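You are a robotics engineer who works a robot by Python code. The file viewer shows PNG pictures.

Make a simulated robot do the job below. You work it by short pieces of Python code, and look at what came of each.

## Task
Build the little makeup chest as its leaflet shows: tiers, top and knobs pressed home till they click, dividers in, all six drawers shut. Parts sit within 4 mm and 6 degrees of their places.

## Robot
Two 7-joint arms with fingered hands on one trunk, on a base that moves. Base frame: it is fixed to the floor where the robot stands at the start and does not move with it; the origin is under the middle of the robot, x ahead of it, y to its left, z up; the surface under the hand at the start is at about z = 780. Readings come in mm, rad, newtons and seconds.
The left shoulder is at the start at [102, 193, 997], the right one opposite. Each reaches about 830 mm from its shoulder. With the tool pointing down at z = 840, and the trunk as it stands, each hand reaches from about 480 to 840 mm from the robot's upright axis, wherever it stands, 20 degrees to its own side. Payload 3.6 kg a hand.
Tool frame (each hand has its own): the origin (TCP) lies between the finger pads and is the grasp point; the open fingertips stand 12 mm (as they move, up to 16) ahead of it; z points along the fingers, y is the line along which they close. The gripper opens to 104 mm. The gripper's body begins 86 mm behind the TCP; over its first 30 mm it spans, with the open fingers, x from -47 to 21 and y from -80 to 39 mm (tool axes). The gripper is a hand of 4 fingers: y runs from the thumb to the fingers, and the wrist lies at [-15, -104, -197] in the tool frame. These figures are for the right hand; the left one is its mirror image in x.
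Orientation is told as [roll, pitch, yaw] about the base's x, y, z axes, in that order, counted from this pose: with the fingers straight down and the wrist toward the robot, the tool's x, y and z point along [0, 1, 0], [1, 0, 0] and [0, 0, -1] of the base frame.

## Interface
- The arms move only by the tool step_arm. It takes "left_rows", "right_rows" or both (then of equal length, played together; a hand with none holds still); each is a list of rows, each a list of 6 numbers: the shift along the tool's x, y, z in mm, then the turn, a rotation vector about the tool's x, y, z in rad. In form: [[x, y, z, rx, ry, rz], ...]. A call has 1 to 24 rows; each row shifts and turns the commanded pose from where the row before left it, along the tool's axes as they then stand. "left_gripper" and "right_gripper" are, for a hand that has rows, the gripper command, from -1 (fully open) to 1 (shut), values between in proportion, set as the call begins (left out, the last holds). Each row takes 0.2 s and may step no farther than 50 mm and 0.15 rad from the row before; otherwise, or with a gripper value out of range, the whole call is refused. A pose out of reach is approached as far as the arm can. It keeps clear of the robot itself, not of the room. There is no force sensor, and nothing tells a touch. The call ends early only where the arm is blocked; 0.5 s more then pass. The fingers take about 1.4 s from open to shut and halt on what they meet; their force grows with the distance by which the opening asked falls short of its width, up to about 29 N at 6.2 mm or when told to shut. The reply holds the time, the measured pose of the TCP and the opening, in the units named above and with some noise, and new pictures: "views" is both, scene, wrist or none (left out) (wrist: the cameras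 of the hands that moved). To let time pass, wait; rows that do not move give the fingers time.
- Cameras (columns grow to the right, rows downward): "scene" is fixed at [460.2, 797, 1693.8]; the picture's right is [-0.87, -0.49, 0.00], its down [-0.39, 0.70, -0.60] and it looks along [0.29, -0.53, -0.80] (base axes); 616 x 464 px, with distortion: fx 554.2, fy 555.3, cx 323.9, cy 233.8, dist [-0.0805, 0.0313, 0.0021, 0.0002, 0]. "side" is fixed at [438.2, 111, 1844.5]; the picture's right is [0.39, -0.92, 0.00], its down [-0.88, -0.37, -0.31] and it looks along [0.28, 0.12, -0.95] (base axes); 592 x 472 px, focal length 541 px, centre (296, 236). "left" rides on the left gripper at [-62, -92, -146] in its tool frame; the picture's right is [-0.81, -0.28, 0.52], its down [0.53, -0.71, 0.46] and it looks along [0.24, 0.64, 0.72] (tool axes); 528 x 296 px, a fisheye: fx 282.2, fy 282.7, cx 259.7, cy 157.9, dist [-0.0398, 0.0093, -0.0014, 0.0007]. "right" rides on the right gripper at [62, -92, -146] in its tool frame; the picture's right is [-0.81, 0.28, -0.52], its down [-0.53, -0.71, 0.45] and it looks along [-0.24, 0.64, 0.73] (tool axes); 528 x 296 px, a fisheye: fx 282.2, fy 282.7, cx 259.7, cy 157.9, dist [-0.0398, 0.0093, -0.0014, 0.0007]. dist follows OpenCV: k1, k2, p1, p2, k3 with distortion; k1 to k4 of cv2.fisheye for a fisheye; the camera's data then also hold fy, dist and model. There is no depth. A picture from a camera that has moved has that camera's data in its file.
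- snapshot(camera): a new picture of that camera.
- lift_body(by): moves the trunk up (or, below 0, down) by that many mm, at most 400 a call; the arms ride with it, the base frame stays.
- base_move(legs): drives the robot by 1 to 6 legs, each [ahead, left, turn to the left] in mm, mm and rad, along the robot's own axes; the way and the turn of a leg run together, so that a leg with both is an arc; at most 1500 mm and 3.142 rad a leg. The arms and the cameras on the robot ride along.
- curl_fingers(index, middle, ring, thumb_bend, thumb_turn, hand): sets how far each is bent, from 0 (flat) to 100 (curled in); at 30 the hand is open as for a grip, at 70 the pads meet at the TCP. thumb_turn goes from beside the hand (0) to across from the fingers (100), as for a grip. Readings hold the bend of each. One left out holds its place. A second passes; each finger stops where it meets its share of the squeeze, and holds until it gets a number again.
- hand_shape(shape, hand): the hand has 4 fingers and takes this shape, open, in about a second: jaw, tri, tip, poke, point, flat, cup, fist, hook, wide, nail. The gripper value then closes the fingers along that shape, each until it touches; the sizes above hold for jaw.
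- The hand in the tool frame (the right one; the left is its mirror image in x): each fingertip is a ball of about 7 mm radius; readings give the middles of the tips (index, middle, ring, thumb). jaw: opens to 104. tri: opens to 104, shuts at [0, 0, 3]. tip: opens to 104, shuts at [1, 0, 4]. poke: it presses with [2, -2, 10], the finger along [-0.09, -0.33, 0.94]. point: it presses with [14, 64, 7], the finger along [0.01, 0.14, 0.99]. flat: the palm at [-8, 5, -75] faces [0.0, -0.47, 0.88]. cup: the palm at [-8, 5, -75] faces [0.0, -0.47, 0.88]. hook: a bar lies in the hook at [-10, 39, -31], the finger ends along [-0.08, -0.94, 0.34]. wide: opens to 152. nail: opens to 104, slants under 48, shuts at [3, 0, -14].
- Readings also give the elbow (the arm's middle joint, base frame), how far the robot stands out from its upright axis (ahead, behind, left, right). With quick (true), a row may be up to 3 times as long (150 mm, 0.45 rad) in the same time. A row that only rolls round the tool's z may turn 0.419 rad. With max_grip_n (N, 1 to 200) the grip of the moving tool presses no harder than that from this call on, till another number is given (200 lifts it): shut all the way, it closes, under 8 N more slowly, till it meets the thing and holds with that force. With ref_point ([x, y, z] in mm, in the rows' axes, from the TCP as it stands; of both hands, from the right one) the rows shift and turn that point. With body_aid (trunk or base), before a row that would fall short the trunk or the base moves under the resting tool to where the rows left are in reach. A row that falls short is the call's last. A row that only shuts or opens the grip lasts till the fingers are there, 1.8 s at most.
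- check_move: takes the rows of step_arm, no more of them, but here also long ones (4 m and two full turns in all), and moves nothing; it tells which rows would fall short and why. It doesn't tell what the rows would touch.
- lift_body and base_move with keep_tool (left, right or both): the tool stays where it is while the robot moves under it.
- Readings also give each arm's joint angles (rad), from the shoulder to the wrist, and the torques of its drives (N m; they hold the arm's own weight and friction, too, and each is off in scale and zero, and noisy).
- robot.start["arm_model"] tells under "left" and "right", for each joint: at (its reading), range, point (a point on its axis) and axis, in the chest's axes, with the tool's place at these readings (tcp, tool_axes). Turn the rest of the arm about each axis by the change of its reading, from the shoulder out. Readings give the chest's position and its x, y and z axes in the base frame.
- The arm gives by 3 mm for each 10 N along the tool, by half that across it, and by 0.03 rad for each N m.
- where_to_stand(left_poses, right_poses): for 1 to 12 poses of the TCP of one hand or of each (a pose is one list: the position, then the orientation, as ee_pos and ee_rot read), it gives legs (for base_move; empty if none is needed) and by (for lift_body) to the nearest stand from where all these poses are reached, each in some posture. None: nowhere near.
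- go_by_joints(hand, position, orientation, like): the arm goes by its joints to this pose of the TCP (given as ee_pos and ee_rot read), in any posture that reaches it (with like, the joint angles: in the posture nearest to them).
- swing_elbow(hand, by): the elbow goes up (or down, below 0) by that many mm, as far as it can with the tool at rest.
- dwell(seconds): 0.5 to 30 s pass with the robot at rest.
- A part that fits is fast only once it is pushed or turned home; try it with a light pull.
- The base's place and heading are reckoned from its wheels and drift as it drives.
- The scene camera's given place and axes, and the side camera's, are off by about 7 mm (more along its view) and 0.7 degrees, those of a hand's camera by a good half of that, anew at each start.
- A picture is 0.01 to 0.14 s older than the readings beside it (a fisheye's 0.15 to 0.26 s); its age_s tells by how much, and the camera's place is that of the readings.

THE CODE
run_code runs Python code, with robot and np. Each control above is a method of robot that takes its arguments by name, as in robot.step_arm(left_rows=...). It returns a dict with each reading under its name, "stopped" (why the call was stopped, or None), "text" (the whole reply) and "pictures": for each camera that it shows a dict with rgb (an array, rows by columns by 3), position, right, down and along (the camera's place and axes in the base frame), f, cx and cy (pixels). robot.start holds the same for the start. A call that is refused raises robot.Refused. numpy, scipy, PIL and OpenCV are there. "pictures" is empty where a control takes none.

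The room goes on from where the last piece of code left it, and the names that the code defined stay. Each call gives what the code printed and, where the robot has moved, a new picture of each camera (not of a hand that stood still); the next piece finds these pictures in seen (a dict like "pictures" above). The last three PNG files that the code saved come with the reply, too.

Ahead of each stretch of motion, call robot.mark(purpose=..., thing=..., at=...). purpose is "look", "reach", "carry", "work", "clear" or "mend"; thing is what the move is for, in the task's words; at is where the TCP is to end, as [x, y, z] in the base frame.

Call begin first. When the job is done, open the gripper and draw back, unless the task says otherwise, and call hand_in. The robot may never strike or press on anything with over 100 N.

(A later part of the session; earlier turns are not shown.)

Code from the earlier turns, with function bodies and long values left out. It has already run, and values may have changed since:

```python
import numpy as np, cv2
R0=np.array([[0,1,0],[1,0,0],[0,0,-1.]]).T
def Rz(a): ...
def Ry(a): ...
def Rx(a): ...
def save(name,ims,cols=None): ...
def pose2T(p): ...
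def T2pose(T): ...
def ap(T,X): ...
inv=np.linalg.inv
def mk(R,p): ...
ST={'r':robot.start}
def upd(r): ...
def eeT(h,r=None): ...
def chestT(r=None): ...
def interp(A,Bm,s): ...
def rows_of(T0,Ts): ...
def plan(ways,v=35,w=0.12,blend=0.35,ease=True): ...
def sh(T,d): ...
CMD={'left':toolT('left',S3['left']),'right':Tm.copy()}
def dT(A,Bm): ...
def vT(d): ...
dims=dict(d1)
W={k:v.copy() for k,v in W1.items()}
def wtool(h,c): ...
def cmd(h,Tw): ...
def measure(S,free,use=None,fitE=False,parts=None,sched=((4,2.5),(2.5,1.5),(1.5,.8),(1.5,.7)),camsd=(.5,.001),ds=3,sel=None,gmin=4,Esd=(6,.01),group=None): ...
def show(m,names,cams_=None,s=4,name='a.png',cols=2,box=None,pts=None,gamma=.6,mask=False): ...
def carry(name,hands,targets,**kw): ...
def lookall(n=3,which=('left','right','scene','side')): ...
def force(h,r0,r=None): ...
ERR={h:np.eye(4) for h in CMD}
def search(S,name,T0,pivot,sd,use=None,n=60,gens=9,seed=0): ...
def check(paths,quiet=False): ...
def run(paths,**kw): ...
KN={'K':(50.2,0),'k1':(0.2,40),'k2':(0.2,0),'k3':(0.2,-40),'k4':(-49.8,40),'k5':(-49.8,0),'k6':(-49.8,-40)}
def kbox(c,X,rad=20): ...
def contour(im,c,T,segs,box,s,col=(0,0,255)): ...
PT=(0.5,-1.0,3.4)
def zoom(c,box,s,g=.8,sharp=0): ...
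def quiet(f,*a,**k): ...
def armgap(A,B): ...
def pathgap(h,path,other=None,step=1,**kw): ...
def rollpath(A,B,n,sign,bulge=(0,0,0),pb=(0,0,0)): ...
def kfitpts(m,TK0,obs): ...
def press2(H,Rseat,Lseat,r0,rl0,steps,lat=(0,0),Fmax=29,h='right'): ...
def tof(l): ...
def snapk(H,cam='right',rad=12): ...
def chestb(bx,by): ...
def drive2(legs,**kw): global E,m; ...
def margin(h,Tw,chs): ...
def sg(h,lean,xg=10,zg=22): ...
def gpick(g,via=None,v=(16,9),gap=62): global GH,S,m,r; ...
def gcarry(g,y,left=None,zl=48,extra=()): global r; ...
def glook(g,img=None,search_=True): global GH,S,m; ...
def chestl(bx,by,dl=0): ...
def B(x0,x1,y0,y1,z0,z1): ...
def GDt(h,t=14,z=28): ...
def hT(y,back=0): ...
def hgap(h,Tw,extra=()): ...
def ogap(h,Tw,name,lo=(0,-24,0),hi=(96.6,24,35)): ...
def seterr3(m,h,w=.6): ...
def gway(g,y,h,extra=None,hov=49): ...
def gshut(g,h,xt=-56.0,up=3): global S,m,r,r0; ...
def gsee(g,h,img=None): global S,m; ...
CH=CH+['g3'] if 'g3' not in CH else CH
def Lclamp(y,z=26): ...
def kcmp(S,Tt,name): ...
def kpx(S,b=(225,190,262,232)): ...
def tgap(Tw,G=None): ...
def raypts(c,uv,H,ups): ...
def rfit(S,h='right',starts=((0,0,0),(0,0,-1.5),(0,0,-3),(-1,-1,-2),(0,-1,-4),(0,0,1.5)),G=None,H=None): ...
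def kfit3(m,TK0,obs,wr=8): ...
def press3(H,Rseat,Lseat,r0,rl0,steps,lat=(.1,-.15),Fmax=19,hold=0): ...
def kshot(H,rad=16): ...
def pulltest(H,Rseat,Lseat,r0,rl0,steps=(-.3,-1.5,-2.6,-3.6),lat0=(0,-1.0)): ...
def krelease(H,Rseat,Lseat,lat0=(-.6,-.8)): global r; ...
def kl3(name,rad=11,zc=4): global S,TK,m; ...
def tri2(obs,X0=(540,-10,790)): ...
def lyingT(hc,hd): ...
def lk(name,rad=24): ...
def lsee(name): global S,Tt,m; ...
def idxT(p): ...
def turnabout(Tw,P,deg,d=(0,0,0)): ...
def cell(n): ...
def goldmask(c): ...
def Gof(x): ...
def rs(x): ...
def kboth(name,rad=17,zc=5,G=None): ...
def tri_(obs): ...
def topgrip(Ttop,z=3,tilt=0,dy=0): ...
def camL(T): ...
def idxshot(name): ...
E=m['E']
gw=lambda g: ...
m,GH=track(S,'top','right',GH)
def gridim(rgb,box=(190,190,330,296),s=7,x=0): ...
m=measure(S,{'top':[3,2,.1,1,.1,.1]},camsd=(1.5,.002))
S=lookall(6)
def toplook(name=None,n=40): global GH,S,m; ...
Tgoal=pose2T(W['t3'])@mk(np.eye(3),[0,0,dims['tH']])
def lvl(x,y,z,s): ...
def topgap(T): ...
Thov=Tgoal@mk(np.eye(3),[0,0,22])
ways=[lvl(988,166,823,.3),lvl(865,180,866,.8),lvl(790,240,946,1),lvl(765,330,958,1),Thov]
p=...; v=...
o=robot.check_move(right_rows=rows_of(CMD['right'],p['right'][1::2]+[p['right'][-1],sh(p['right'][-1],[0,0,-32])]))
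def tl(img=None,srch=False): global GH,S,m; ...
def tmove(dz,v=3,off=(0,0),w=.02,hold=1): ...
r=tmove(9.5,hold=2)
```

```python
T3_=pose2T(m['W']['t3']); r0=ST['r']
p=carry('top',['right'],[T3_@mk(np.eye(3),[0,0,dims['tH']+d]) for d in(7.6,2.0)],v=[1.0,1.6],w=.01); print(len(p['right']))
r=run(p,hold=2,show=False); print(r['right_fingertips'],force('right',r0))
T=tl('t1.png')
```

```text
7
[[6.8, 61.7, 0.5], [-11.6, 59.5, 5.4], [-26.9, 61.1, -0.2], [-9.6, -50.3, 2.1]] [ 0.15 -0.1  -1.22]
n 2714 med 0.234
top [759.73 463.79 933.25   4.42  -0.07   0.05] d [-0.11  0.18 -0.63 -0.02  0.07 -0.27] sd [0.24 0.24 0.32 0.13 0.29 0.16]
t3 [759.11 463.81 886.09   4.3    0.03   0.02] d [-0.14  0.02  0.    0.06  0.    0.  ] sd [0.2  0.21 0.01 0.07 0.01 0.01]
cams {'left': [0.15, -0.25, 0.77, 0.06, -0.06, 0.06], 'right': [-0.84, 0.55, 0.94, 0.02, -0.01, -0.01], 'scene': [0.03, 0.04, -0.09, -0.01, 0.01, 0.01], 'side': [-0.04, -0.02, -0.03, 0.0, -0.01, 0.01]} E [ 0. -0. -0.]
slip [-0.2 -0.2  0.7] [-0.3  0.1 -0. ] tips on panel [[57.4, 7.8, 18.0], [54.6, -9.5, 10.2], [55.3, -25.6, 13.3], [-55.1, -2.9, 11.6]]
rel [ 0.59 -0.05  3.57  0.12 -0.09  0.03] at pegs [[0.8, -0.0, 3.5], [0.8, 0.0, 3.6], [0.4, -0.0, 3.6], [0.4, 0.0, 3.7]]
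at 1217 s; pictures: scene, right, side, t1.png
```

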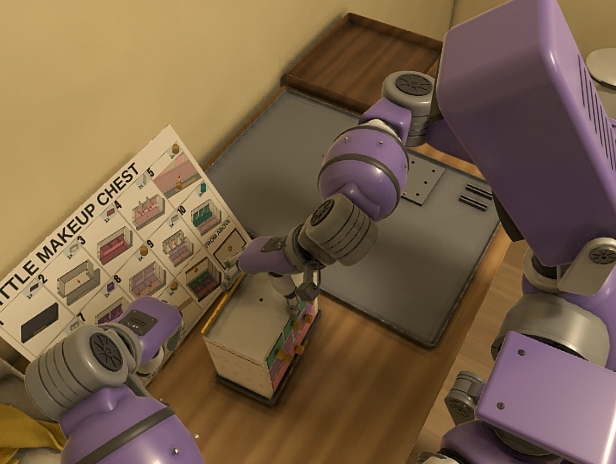

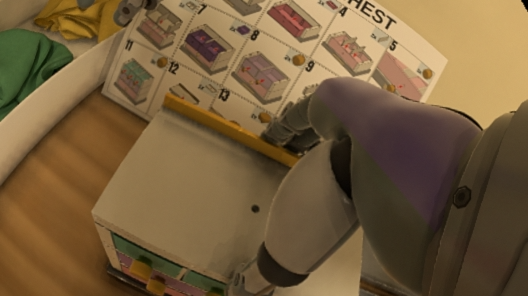

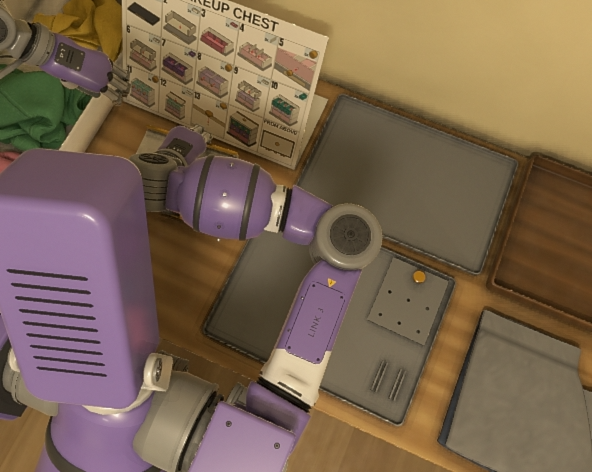

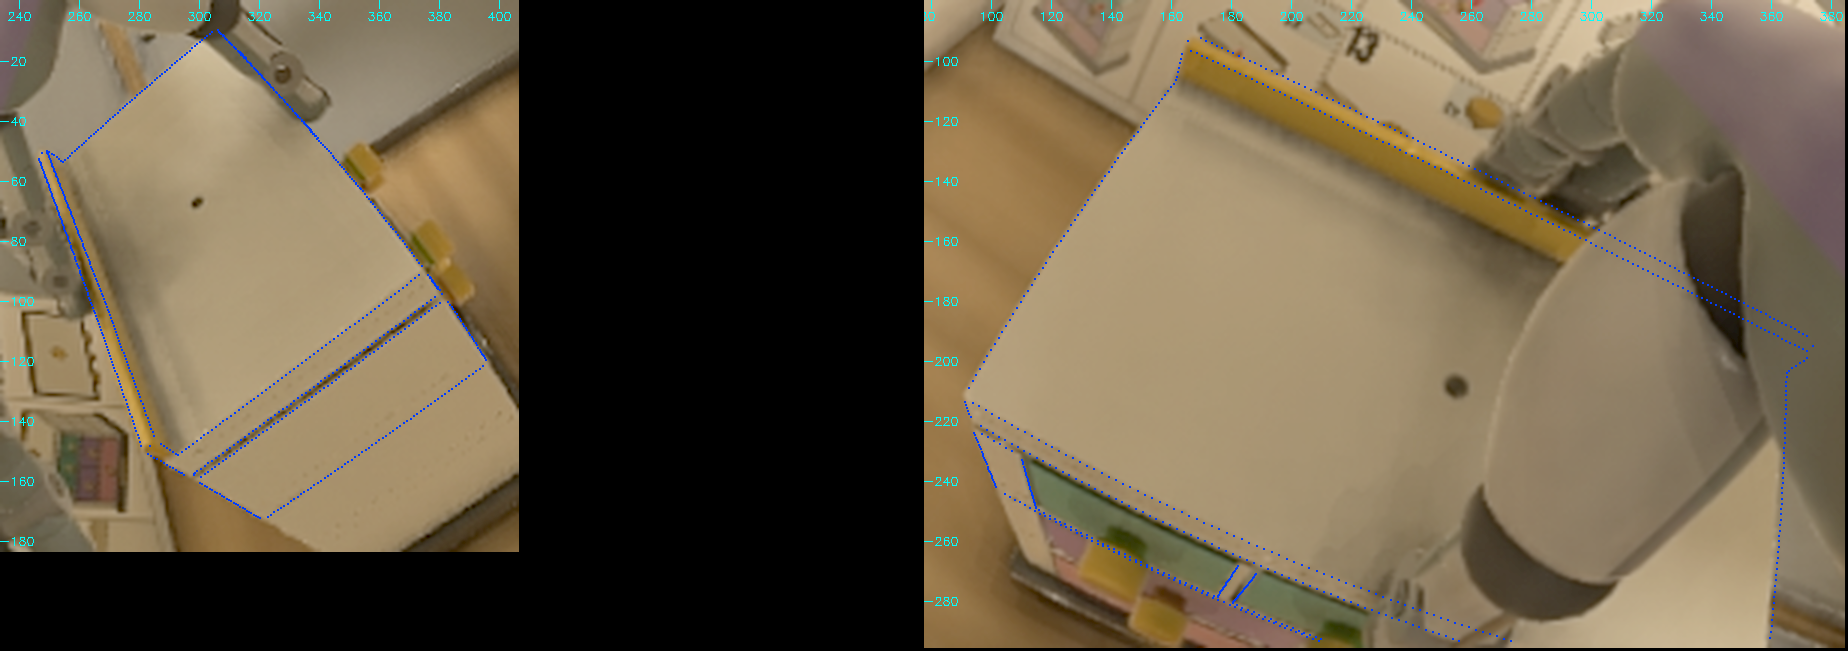

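```python
robot.mark(purpose='work',thing='press the top home on tier 3',at=sh(E@CMD['right'],[0,0,-4])[:3,3].round().tolist())
Cs=sh(CMD['right'],[-.4,0,-3.0])
for d in(1.5,5):
    r=run(plan({'right':[sh(Cs,[0,0,-d])]},v=2.3,ease=False),hold=0,show=False); print(d,force('right',r0).round(1),r['right_fingertips'],r['right_finger_gap'])
T=tl('t2.png')
```

```text
1.5 [ 0.4  0.3 -7.5] [[6.8, 61.7, 0.5], [-11.6, 59.5, 5.4], [-26.9, 61.1, -0.2], [-10.2, -49.9, 1.6]] 99.2
5 [  0.5   1.3 -12.2] [[6.8, 61.7, 0.5], [-11.6, 59.5, 5.4], [-26.9, 61.1, -0.2], [-10.2, -49.9, 1.6]] 99.3
n 2674 med 0.234
top [759.32 463.83 932.26   4.44  -0.39  -0.01] d [-0.01  0.72  0.22  0.13  0.08 -0.1 ] sd [0.24 0.24 0.33 0.13 0.31 0.16]
t3 [759.11 463.82 886.09   4.3    0.03   0.02] d [-0.14  0.03 -0.    0.06  0.    0.  ] sd [0.2  0.21 0.01 0.07 0.01 0.01]
cams {'left': [-0.1, -0.94, 0.18, 0.08, -0.04, 0.09], 'right': [-0.63, 0.18, -0.12, -0.01, -0.02, -0.03], 'scene': [0.01, 0.05, -0.09, -0.01, 0.01, 0.01], 'side': [-0.03, -0.03, -0.04, 0.01, -0.01, 0.01]} E [-0. -0. -0.]
slip [0.5 0.2 0.5] [-0.1  0.1  0.1] tips on panel [[57.0, 7.5, 17.6], [54.1, -9.8, 9.7], [54.8, -25.8, 12.8], [-55.2, -3.7, 11.4]]
rel [ 0.2   0.01  2.58  0.13 -0.42 -0.04] at pegs [[0.4, 0.0, 2.6], [0.4, 0.1, 2.9], [0.0, 0.0, 2.5], [-0.0, 0.1, 2.8]]
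at 1218 s; pictures: scene, right, side, t2.png
```

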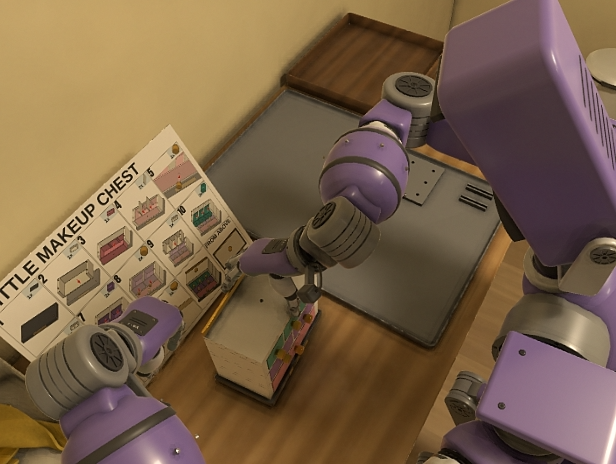

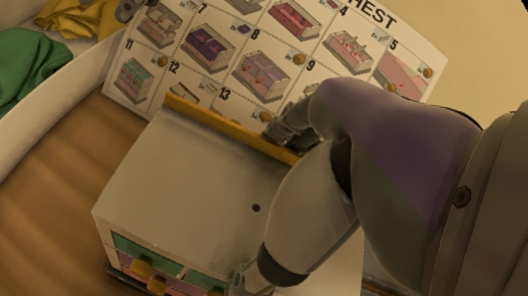

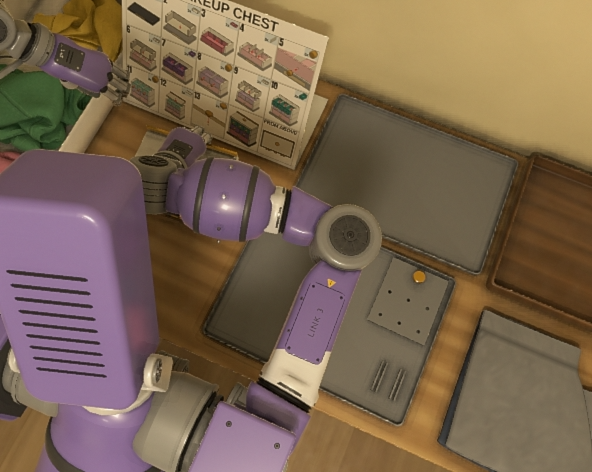

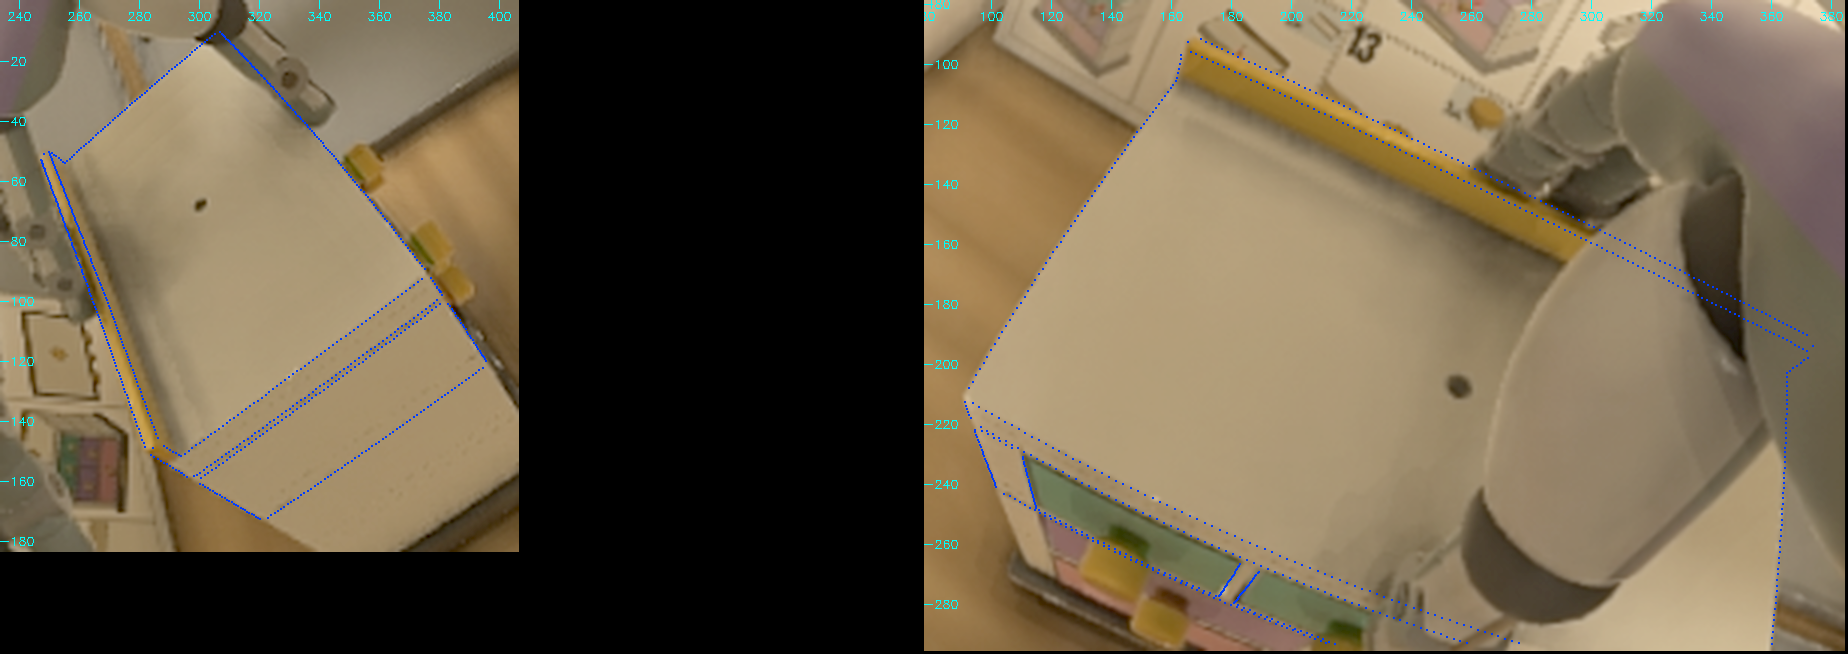

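```python
Sb=S
for d in(9,12.5,15.5):
    r=run(plan({'right':[sh(Cs,[0,0,-d])]},v=2.3,ease=False),hold=0,show=False); F=force('right',r0); print(d,F.round(1),r['right_fingertips'],r['right_finger_gap'],r['right_ee_pos'])
    if -F[2]>27: break
T=tl()
save('t1.png',[zoom(Sb['left'],(270,70,400,180),6,.7,.6),zoom(S['left'],(270,70,400,180),6,.7,.6),zoom(Sb['right'],(85,195,215,296),6,.7,.6),zoom(S['right'],(85,195,215,296),6,.7,.6)],2)
```

```text
9 [  1.5   1.9 -17.3] [[7.3, 63.1, 1.6], [-11.6, 59.5, 5.4], [-26.9, 61.1, -0.2], [-10.2, -49.9, 1.6]] 99.7 [753.5, 468.4, 945.2]
12.5 [  2.3   4.  -18.1] [[7.3, 63.1, 1.6], [-11.6, 59.5, 5.4], [-26.9, 61.1, -0.2], [-8.9, -51.5, 1.7]] 100.1 [754.5, 469.0, 944.3]
15.5 [  3.3   3.1 -19.6] [[6.8, 63.6, -0.1], [-10.8, 59.9, 5.0], [-27.3, 61.0, -0.8], [-5.7, -50.9, 1.7]] 100.8 [754.1, 468.6, 941.4]
n 2452 med 0.267
top [759.63 463.91 929.57   4.13  -2.99  -1.32] d [-0.75  0.78  2.75 -0.69 -2.05 -1.26] sd [0.31 0.3  0.47 0.18 0.62 0.27]
t3 [759.33 463.75 886.09   4.23   0.03   0.02] d [ 0.09 -0.04 -0.   -0.    0.    0.  ] sd [0.2  0.22 0.01 0.08 0.01 0.01]
cams {'left': [-0.01, 0.5, -0.58, -0.01, 0.03, 0.01], 'right': [0.27, 0.01, -0.94, 0.03, 0.01, 0.02], 'scene': [0.02, 0.1, -0.03, -0.01, 0.0, 0.01], 'side': [-0.06, 0.03, 0.0, -0.01, -0.01, -0.01]} E [-0.  0. -0.]
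slip [-0.2  0.9  1.9] [-1.3 -2.  -0.7] tips on panel [[59.5, 6.7, 14.4], [55.0, -9.5, 6.2], [55.5, -26.8, 8.9], [-55.5, -1.0, 12.0]]
rel [ 0.29  0.15 -0.12 -0.1  -3.02 -1.35] at pegs [[0.0, 0.2, 1.9], [-0.0, 0.1, 3.7], [0.5, 0.1, -2.1], [0.5, 0.1, -0.2]]
at 1220 s; pictures: scene, right, side, t1.png
```

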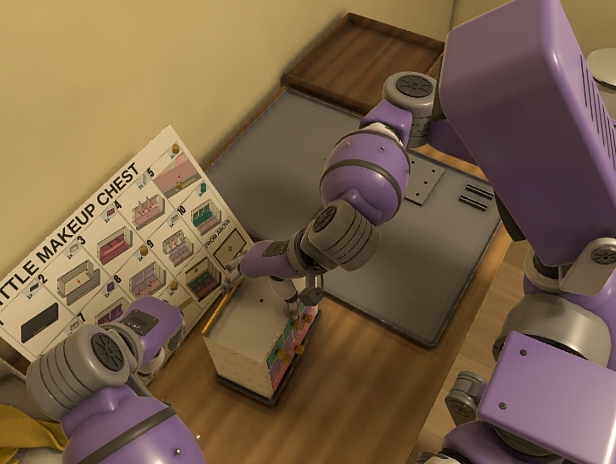

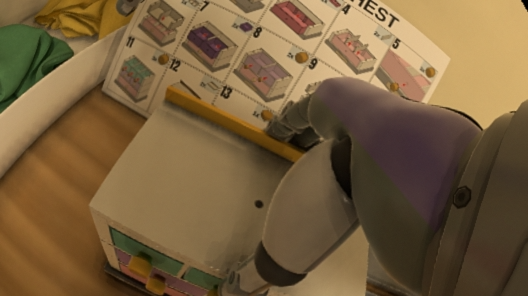

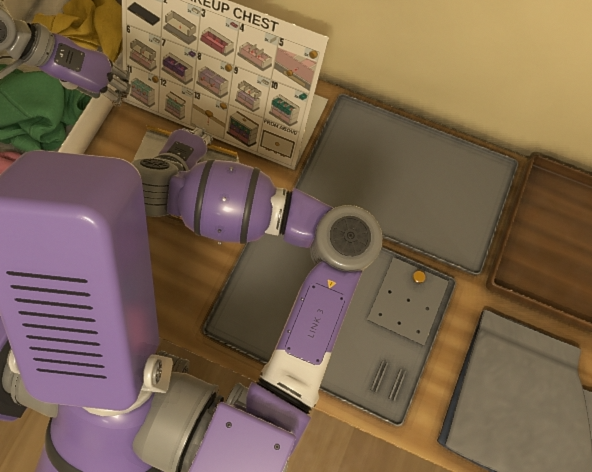

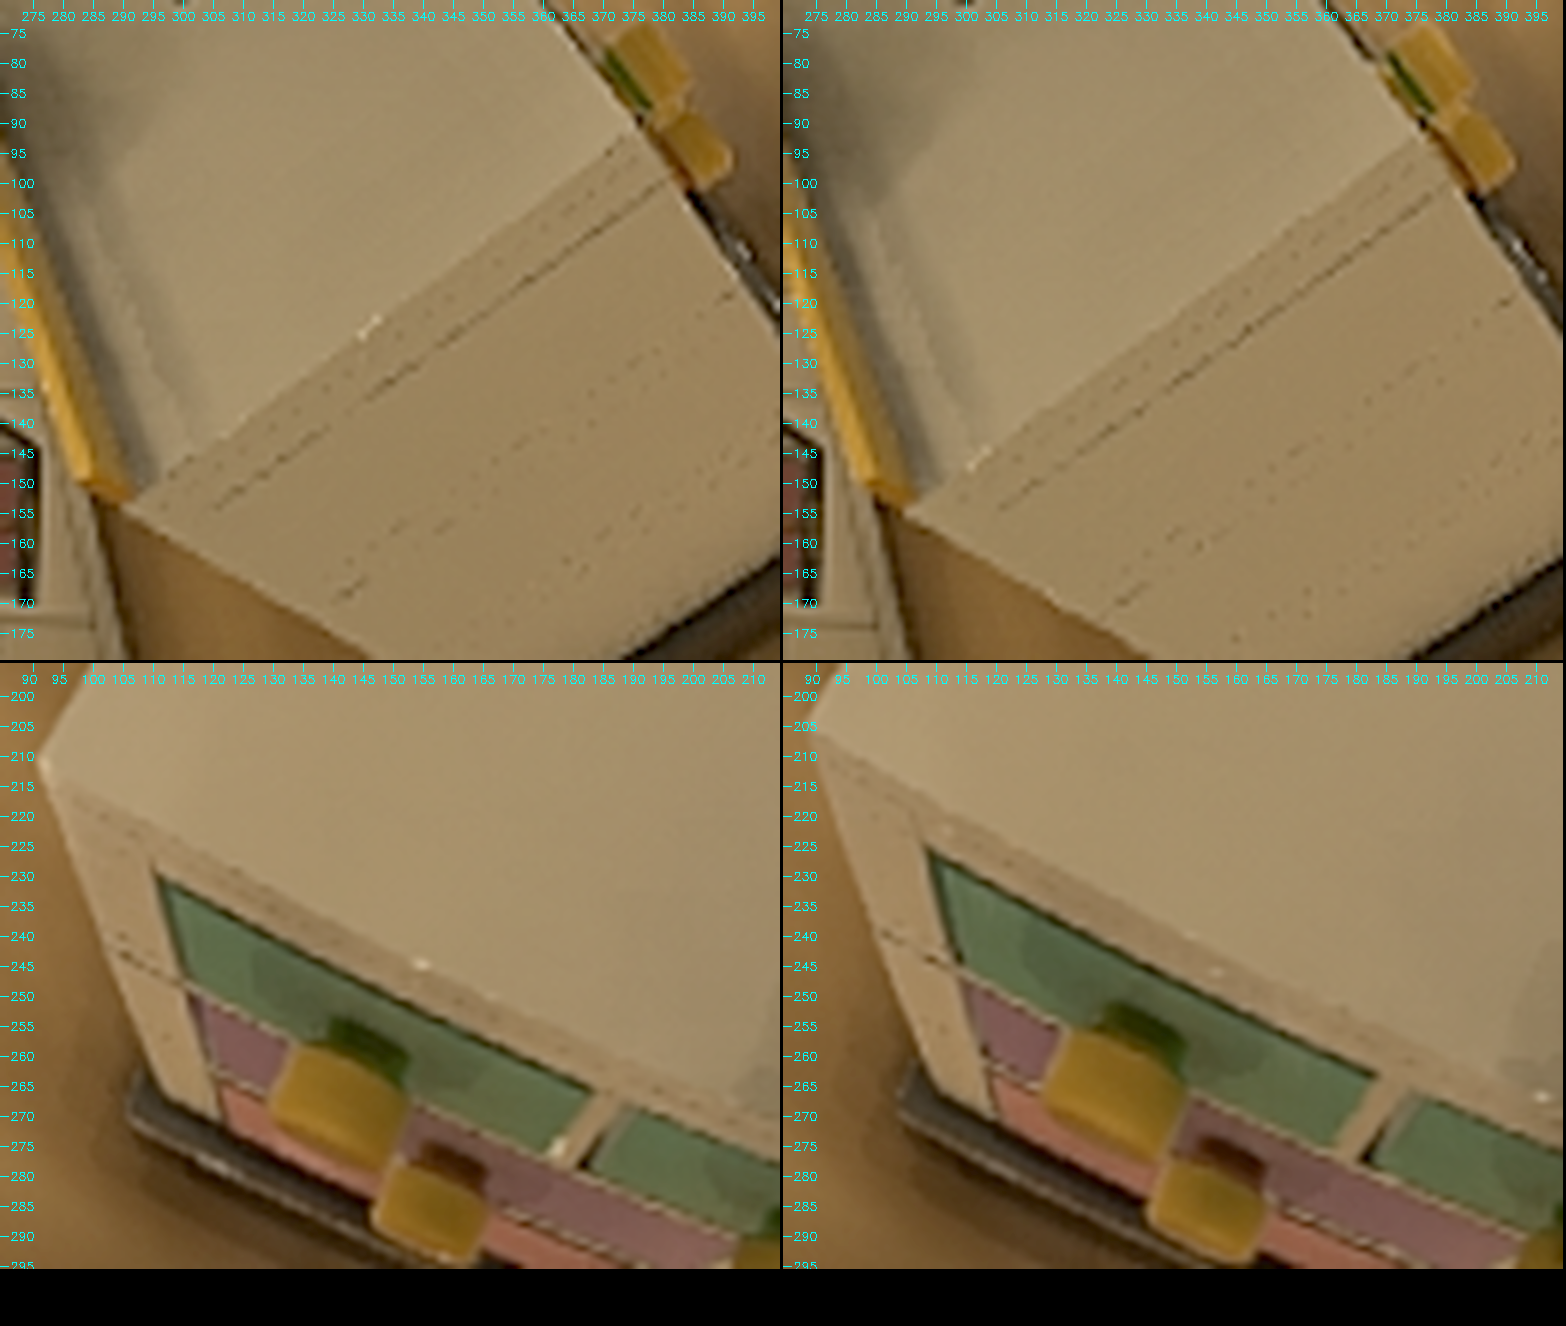

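```python
Sp=S; Cp=CMD['right'].copy(); zp=eeT('right')[2,3]
robot.mark(purpose='work',thing='try the top with a light pull',at=(E@eeT('right'))[:3,3].round().tolist())
for d in(10,13.5,15.5,17.5):
    r=run(plan({'right':[sh(Cp,[-1.2*min(d,13)/13,-1.5*min(d,13)/13,d])]},v=3.5,ease=False),hold=0,show=False); F=force('right',r0); print(d,F.round(1),r['right_fingertips'],r['right_finger_gap'],r['right_ee_pos'])
    if F[2]>5.5: break
S=lookall(6)
save('t2.png',[zoom(Sp['left'],(270,70,400,180),6,.7,.6),zoom(S['left'],(270,70,400,180),6,.7,.6),zoom(Sp['right'],(85,195,215,296),6,.7,.6),zoom(S['right'],(85,195,215,296),6,.7,.6)],2)
```

```text
10 [-0.6 -0.6 -5.1] [[6.8, 63.6, -0.1], [-10.8, 59.9, 5.0], [-25.6, 61.8, -0.5], [-6.4, -50.3, 2.4]] 100.2 [753.3, 467.2, 941.7]
13.5 [-3.4 -2.9  2.6] [[6.8, 63.6, -0.1], [-10.8, 59.9, 5.0], [-25.6, 61.8, -0.5], [-4.8, -50.3, 2.1]] 99.7 [753.4, 467.2, 943.8]
15.5 [-3.1 -3.4  6.1] [[6.8, 63.6, -0.1], [-11.3, 61.6, 4.7], [-25.6, 61.8, -0.5], [-4.8, -50.3, 2.1]] 99.6 [753.2, 467.7, 943.9]
at 1222 s; pictures: scene, right, side, t2.png
```

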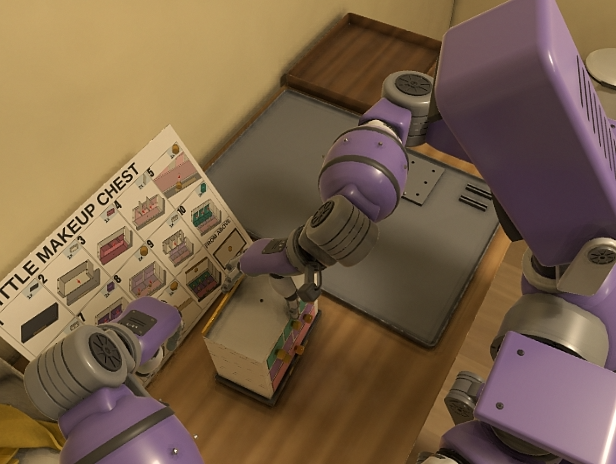

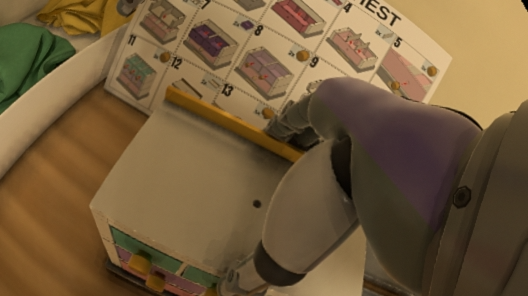

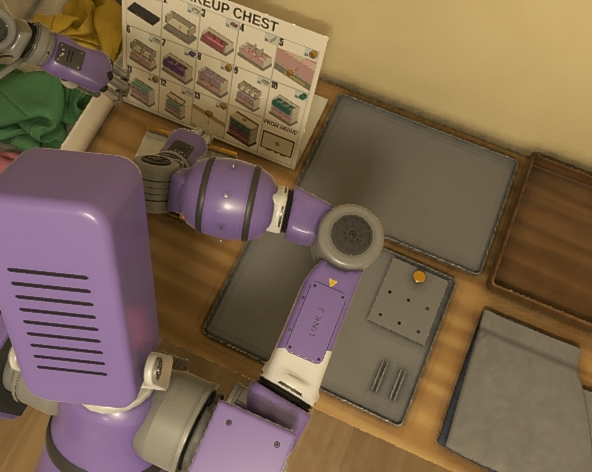

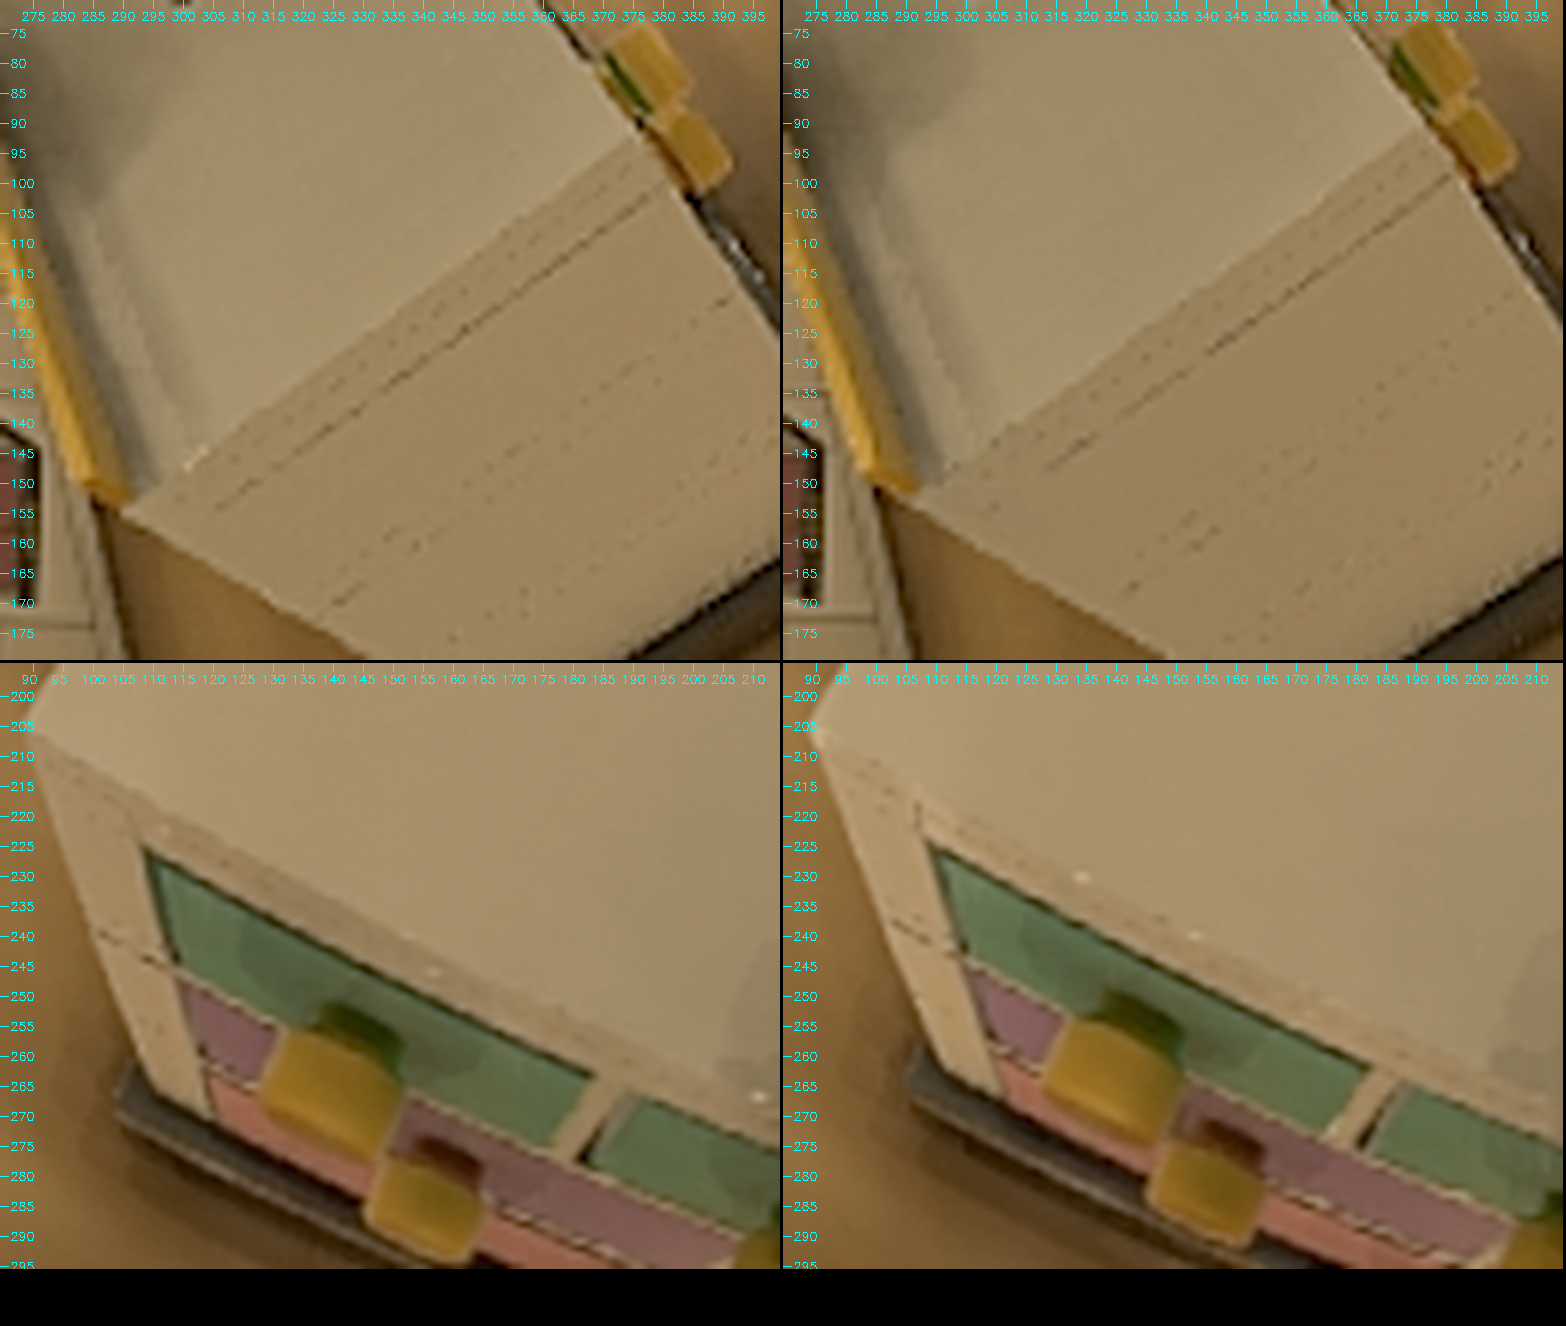

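```python
r=run(plan({'right':[sh(CMD['right'],[2.2,2.4,.8])]},v=1.7,ease=False),hold=1,show=False); F=force('right',r0); print(F.round(1),r['right_fingertips'],r['right_finger_gap'],r['right_ee_pos'])
S=lookall(8)
save('t1.png',[zoom(Sp['left'],(270,70,400,180),6,.7,.6),zoom(S['left'],(270,70,400,180),6,.7,.6),zoom(S['scene'],(195,270,325,400),6,.7,.6),zoom(S['right'],(85,195,215,296),6,.7,.6)],2)
```

```text
[0.8 0.7 6.2] [[6.4, 61.4, 0.9], [-11.8, 60.3, 4.2], [-26.9, 60.4, -0.6], [-6.7, -51.2, 1.4]] 99.2 [754.8, 469.5, 946.5]
at 1223 s; pictures: scene, side, t1.png
```

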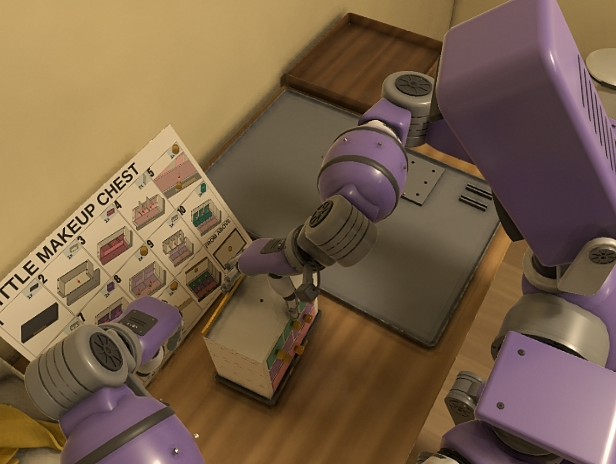

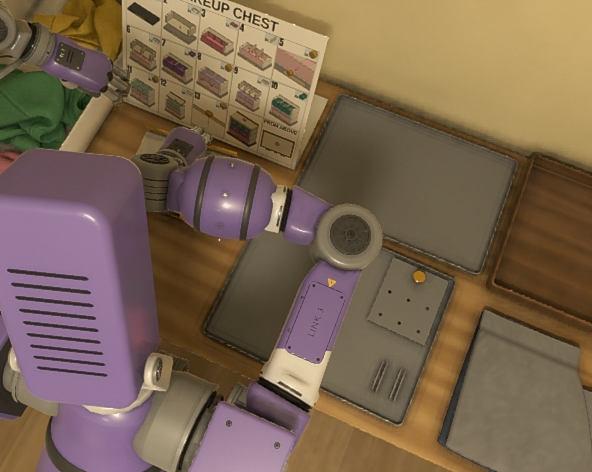

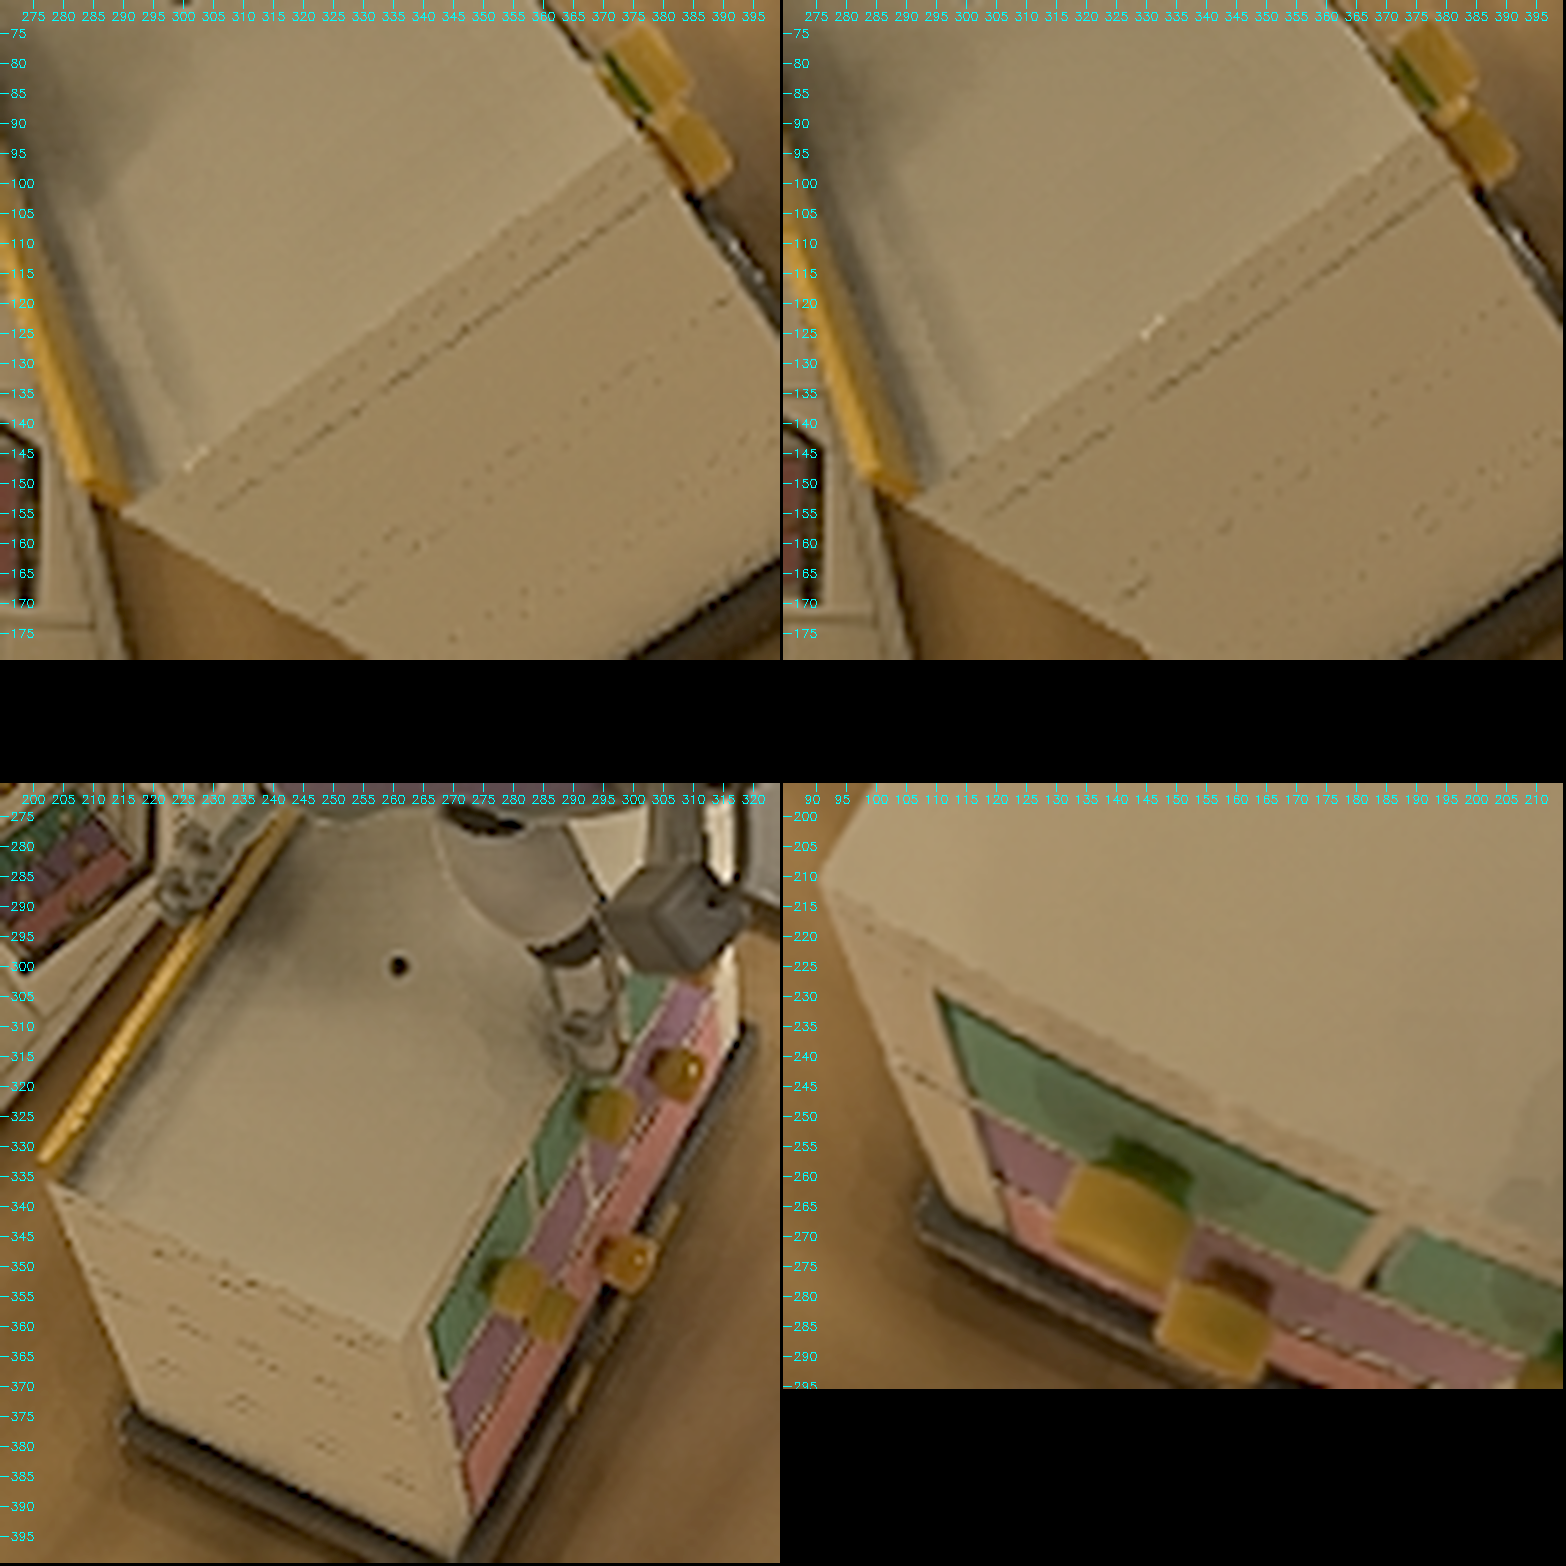

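```python
ch=chestT(); qa=np.array(ST['r']['right_joint angles']); ql=np.array(ST['r']['left_joint angles'])
W['top']=T2pose(pose2T(W['t3'])@mk(np.eye(3),[0,0,dims['tH']+2.2]))
HK=pose2T(W['top'])@mk(np.eye(3),[0,0,dims['oH']]); print(HK[:3,3])
TKh=mk(np.eye(3),ap(pose2T(W['hold']),[*KN['K'],0])); print(TKh[:3,3], PT)
def kT(P,yaw,al,zc=9.5,pit=0):
    R=Rz(np.radians(yaw))@Ry(np.radians(pit))@Rx(np.radians(al))@R0
    return mk(R,np.array(P)+[0,0,zc]-R@np.array(PT,float))
for al in(0,-15,-30):
    for yaw in(-20,0,20,40,60,80,100):
        print(al,yaw,'pick',margin('right',kT(TKh[:3,3],yaw,al),ch),'place',margin('right',kT(HK[:3,3],yaw,al),ch))
m=quiet(measure,S,{},camsd=(1.5,.002),parts=[k for k in W if k!='top'])
ims=[]
for k in('side','scene'):
    c=m['cams'][k]; b=kbox(c,ap(TKh,[0,0,8]),22); s_=int(600/(b[2]-b[0])); im=zoom(S[k],b,s_,.8,.5); contour(im,c,TKh,[(5,12,12.8,12)],b,s_); ims.append(im)
save('t2.png',ims,2)
```

```text
[759.27 463.77 944.48]
[771.96 -23.67 792.27] (0.5, -1.0, 3.4)
0 -20 pick (0.4, 4, [438, -165, 1065]) place (0.3, 2, [660, 198, 1195])
0 0 pick (0.46, 4, [419, -169, 1069]) place (0.41, 2, [663, 163, 1203])
0 20 pick (0.58, 4, [420, -170, 1086]) place (0.53, 2, [671, 125, 1179])
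0 40 pick (0.73, 4, [427, -167, 1064]) place (0.61, 2, [679, 100, 1106])
0 60 pick (0.9, 5, [451, -160, 1050]) place (0.65, 1, [672, 81, 1150])
0 80 pick (0.72, 6, [482, -146, 1036]) place (0.64, 1, [672, 82, 1152])
0 100 pick (0.61, 6, [524, -132, 1073]) place (0.62, 2, [676, 100, 1147])
-15 -20 pick (0.4, 4, [479, -149, 1044]) place (0.13, 2, [645, 249, 1195])
-15 0 pick (0.37, 4, [443, -162, 1050]) place (0.25, 2, [662, 213, 1181])
-15 20 pick (0.41, 4, [420, -169, 1067]) place (0.37, 2, [665, 177, 1192])
-15 40 pick (0.52, 4, [417, -171, 1091]) place (0.49, 1, [666, 140, 1198])
-15 60 pick (0.66, 4, [418, -169, 1070]) place (0.6, 2, [677, 103, 1139])
-15 80 pick (0.84, 4, [433, -160, 1030]) place (0.62, 2, [676, 98, 1052])
-15 100 pick (0.75, 6, [468, -153, 1044]) place (0.64, 1, [670, 75, 1152])
-30 -20 pick (0.43, 6, [544, -121, 1094]) place None
-30 0 pick (0.33, 4, [474, -147, 1026]) place (0.08, 2, [642, 265, 1183])
-30 20 pick (0.3, 4, [454, -163, 1097]) place (0.2, 2, [653, 228, 1196])
-30 40 pick (0.35, 4, [411, -171, 1088]) place (0.34, 2, [660, 185, 1204])
-30 60 pick (0.48, 4, [395, -173, 1087]) place (0.51, 2, [681, 133, 1119])
-30 80 pick (0.66, 4, [405, -172, 1086]) place (0.52, 4, [672, 89, 1160])
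-30 100 pick (0.72, 5, [420, -164, 1035]) place (0.57, 4, [663, 91, 1002])
at 1223 s; pictures: t2.png
```

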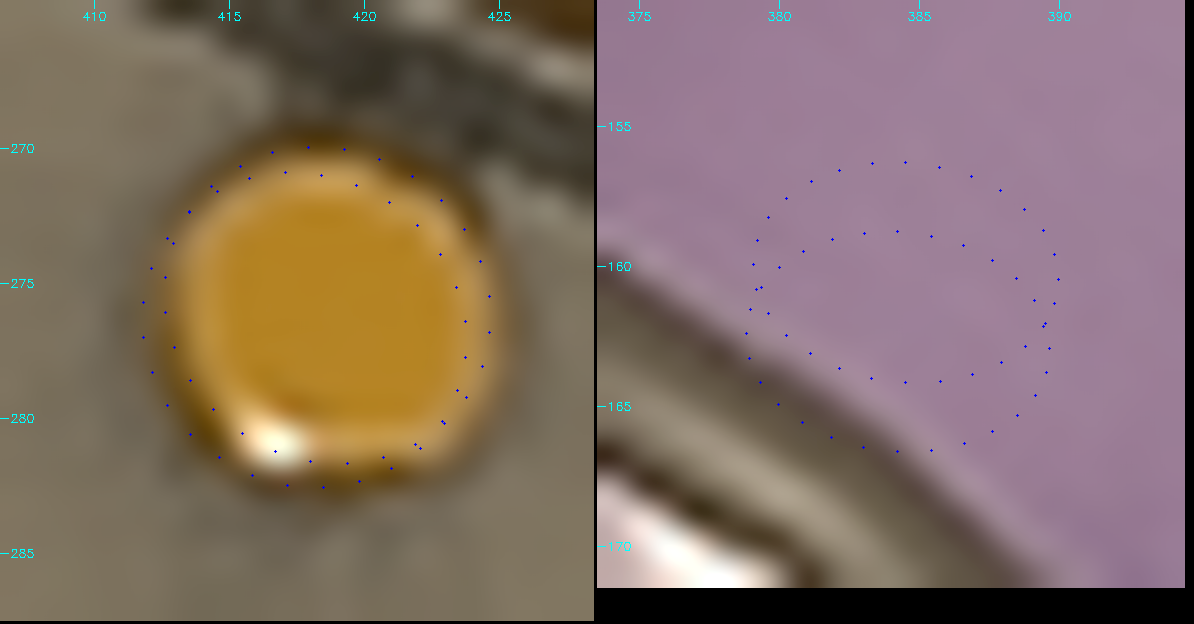

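```python
KAL=-30; KYAW=70
Tk=kT(TKh[:3,3],KYAW,KAL); Tpre=sh(Tk,[-12,8,75])
cur=E@CMD['right']; C0=sh(CMD['right'],[-.5,-.5,-3.2])
ERR['right']=mk(np.eye(3),[0,0,1.5])
up=sh(E@C0,[0,0,42])@ERR['right']
mid=interp(up,Tpre,.35); mid[:3,3]=[750,330,1000]; mid2=interp(up,Tpre,.75); mid2[:3,3]=[755,110,935]
pr=plan({'right':[cmd('right',T) for T in(up,mid,mid2,Tpre)]},v=[15,36,40,34],w=.12,blend=.5)['right']; print(len(pr))
print(check({'right':pr})); pathgap('right',pr,step=2,name='t3',lo=(-66,-96,-103))
print([round(np.linalg.norm(b[:3,3]-a[:3,3])) for a,b in zip([CMD['right']]+pr[:-1],pr)],[(E@T)[:3,3].round().tolist() for T in pr[:6]])
```

```text
18
18 rows: every row is in reach
True
0 [756.0, 468.0, 957.0] chest (3, 20) arm (98, 16, 19) table 156 q [2.2, 0.1, -1.4, 1.9, 1.0, -1.7, 1.7]
2 [755.0, 459.0, 983.0] chest (29, 20) arm (99, 16, 16) table 182 q [2.2, 0.1, -1.4, 1.9, 1.0, -1.7, 1.7]
4 [753.0, 406.0, 994.0] chest (40, 20) arm (140, 16, 16) table 193 q [2.2, 0.3, -1.4, 2.1, 1.0, -1.6, 1.5]
6 [751.0, 338.0, 995.0] chest (48, 20) arm (197, 16, 16) table 194 q [2.2, 0.6, -1.4, 2.2, 1.1, -1.5, 1.2]
8 [751.0, 266.0, 982.0] chest (92, 20) arm (259, 16, 16) table 181 q [2.2, 0.8, -1.4, 2.4, 1.1, -1.4, 0.9]
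10 [753.0, 193.0, 961.0] chest (143, 19) arm (275, 0, 0) table 160 q [2.1, 1.1, -1.4, 2.4, 1.1, -1.2, 0.5]
12 [754.0, 123.0, 938.0] chest (197, 16) arm (275, 0, 0) table 137 q [2.1, 1.4, -1.4, 2.4, 1.2, -0.9, 0.1]
14 [756.0, 59.0, 913.0] chest (248, 16) arm (275, 0, 0) table 113 q [2.0, 1.6, -1.5, 2.3, 1.4, -0.8, -0.4]
16 [758.0, -1.0, 887.0] chest (301, 16) arm (275, 0, 0) table 86 q [2.0, 1.6, -1.5, 2.1, 1.7, -0.7, -1.0]
17 [758.0, -14.0, 881.0] chest (314, 16) arm (275, 0, 0) table 80 q [2.0, 1.7, -1.5, 2.1, 1.8, -0.7, -1.1]
[8, 14, 14, 22, 32, 34, 35, 36, 37, 38, 38, 38, 36, 35, 34, 33, 32, 15] [[756.0, 468.0, 957.0], [756.0, 468.0, 972.0], [755.0, 459.0, 983.0], [754.0, 438.0, 990.0], [753.0, 406.0, 994.0], [752.0, 372.0, 996.0]]
at 1223 s; pictures: scene, side
```

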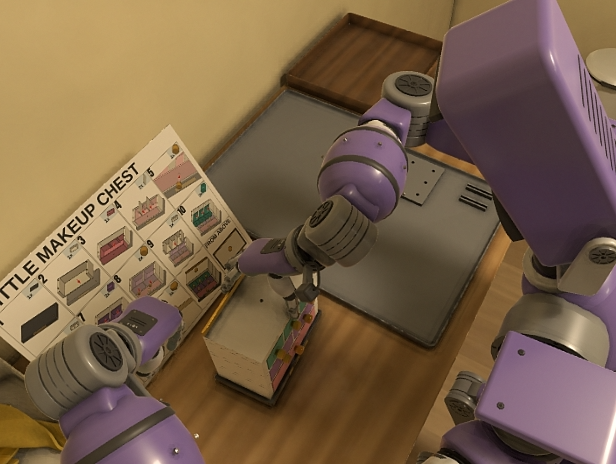

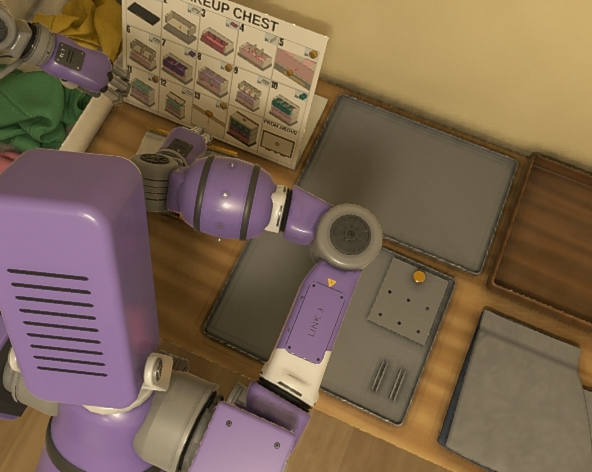

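```python
robot.mark(purpose='clear',thing='top panel',at=up[:3,3].round().tolist())
r=run({'right':[C0]},show=False); print(force('right',r0).round(1))
r=run({'right':[C0]*3},grip={'right':-1},max_grip_n=200,show=False); print(r['right_shape'],r['right_finger_gap'],r['right_fingertips'])
assert r['right_finger_gap']>118
pr=plan({'right':[cmd('right',T) for T in(up,mid,mid2,Tpre)]},v=[15,36,40,34],w=.12,blend=.5)['right']
robot.mark(purpose='reach',thing='big knob',at=Tk[:3,3].round().tolist())
r=run({'right':pr},show=False)
r=upd(robot.hand_shape(shape='tip',hand='right')); print(r['right_finger_gap'],r['right_fingertips'],r['right_joint angles'])
```

```text
[ 1.9  0.  -0.6]
wide 151.7 [[6.2, 82.0, -15.4], [-11.1, 82.6, -13.2], [-27.3, 83.5, -16.9], [0.0, -84.0, -14.8]]
97.4 [[-0.1, 59.1, 1.9], [-9.6, -3.2, -43.0], [-25.0, -6.0, -50.0], [3.0, -60.3, 1.6]] [1.899, 1.67, -1.466, 2.089, 1.773, -0.654, -1.115]
at 1231 s; pictures: scene, right, side
```

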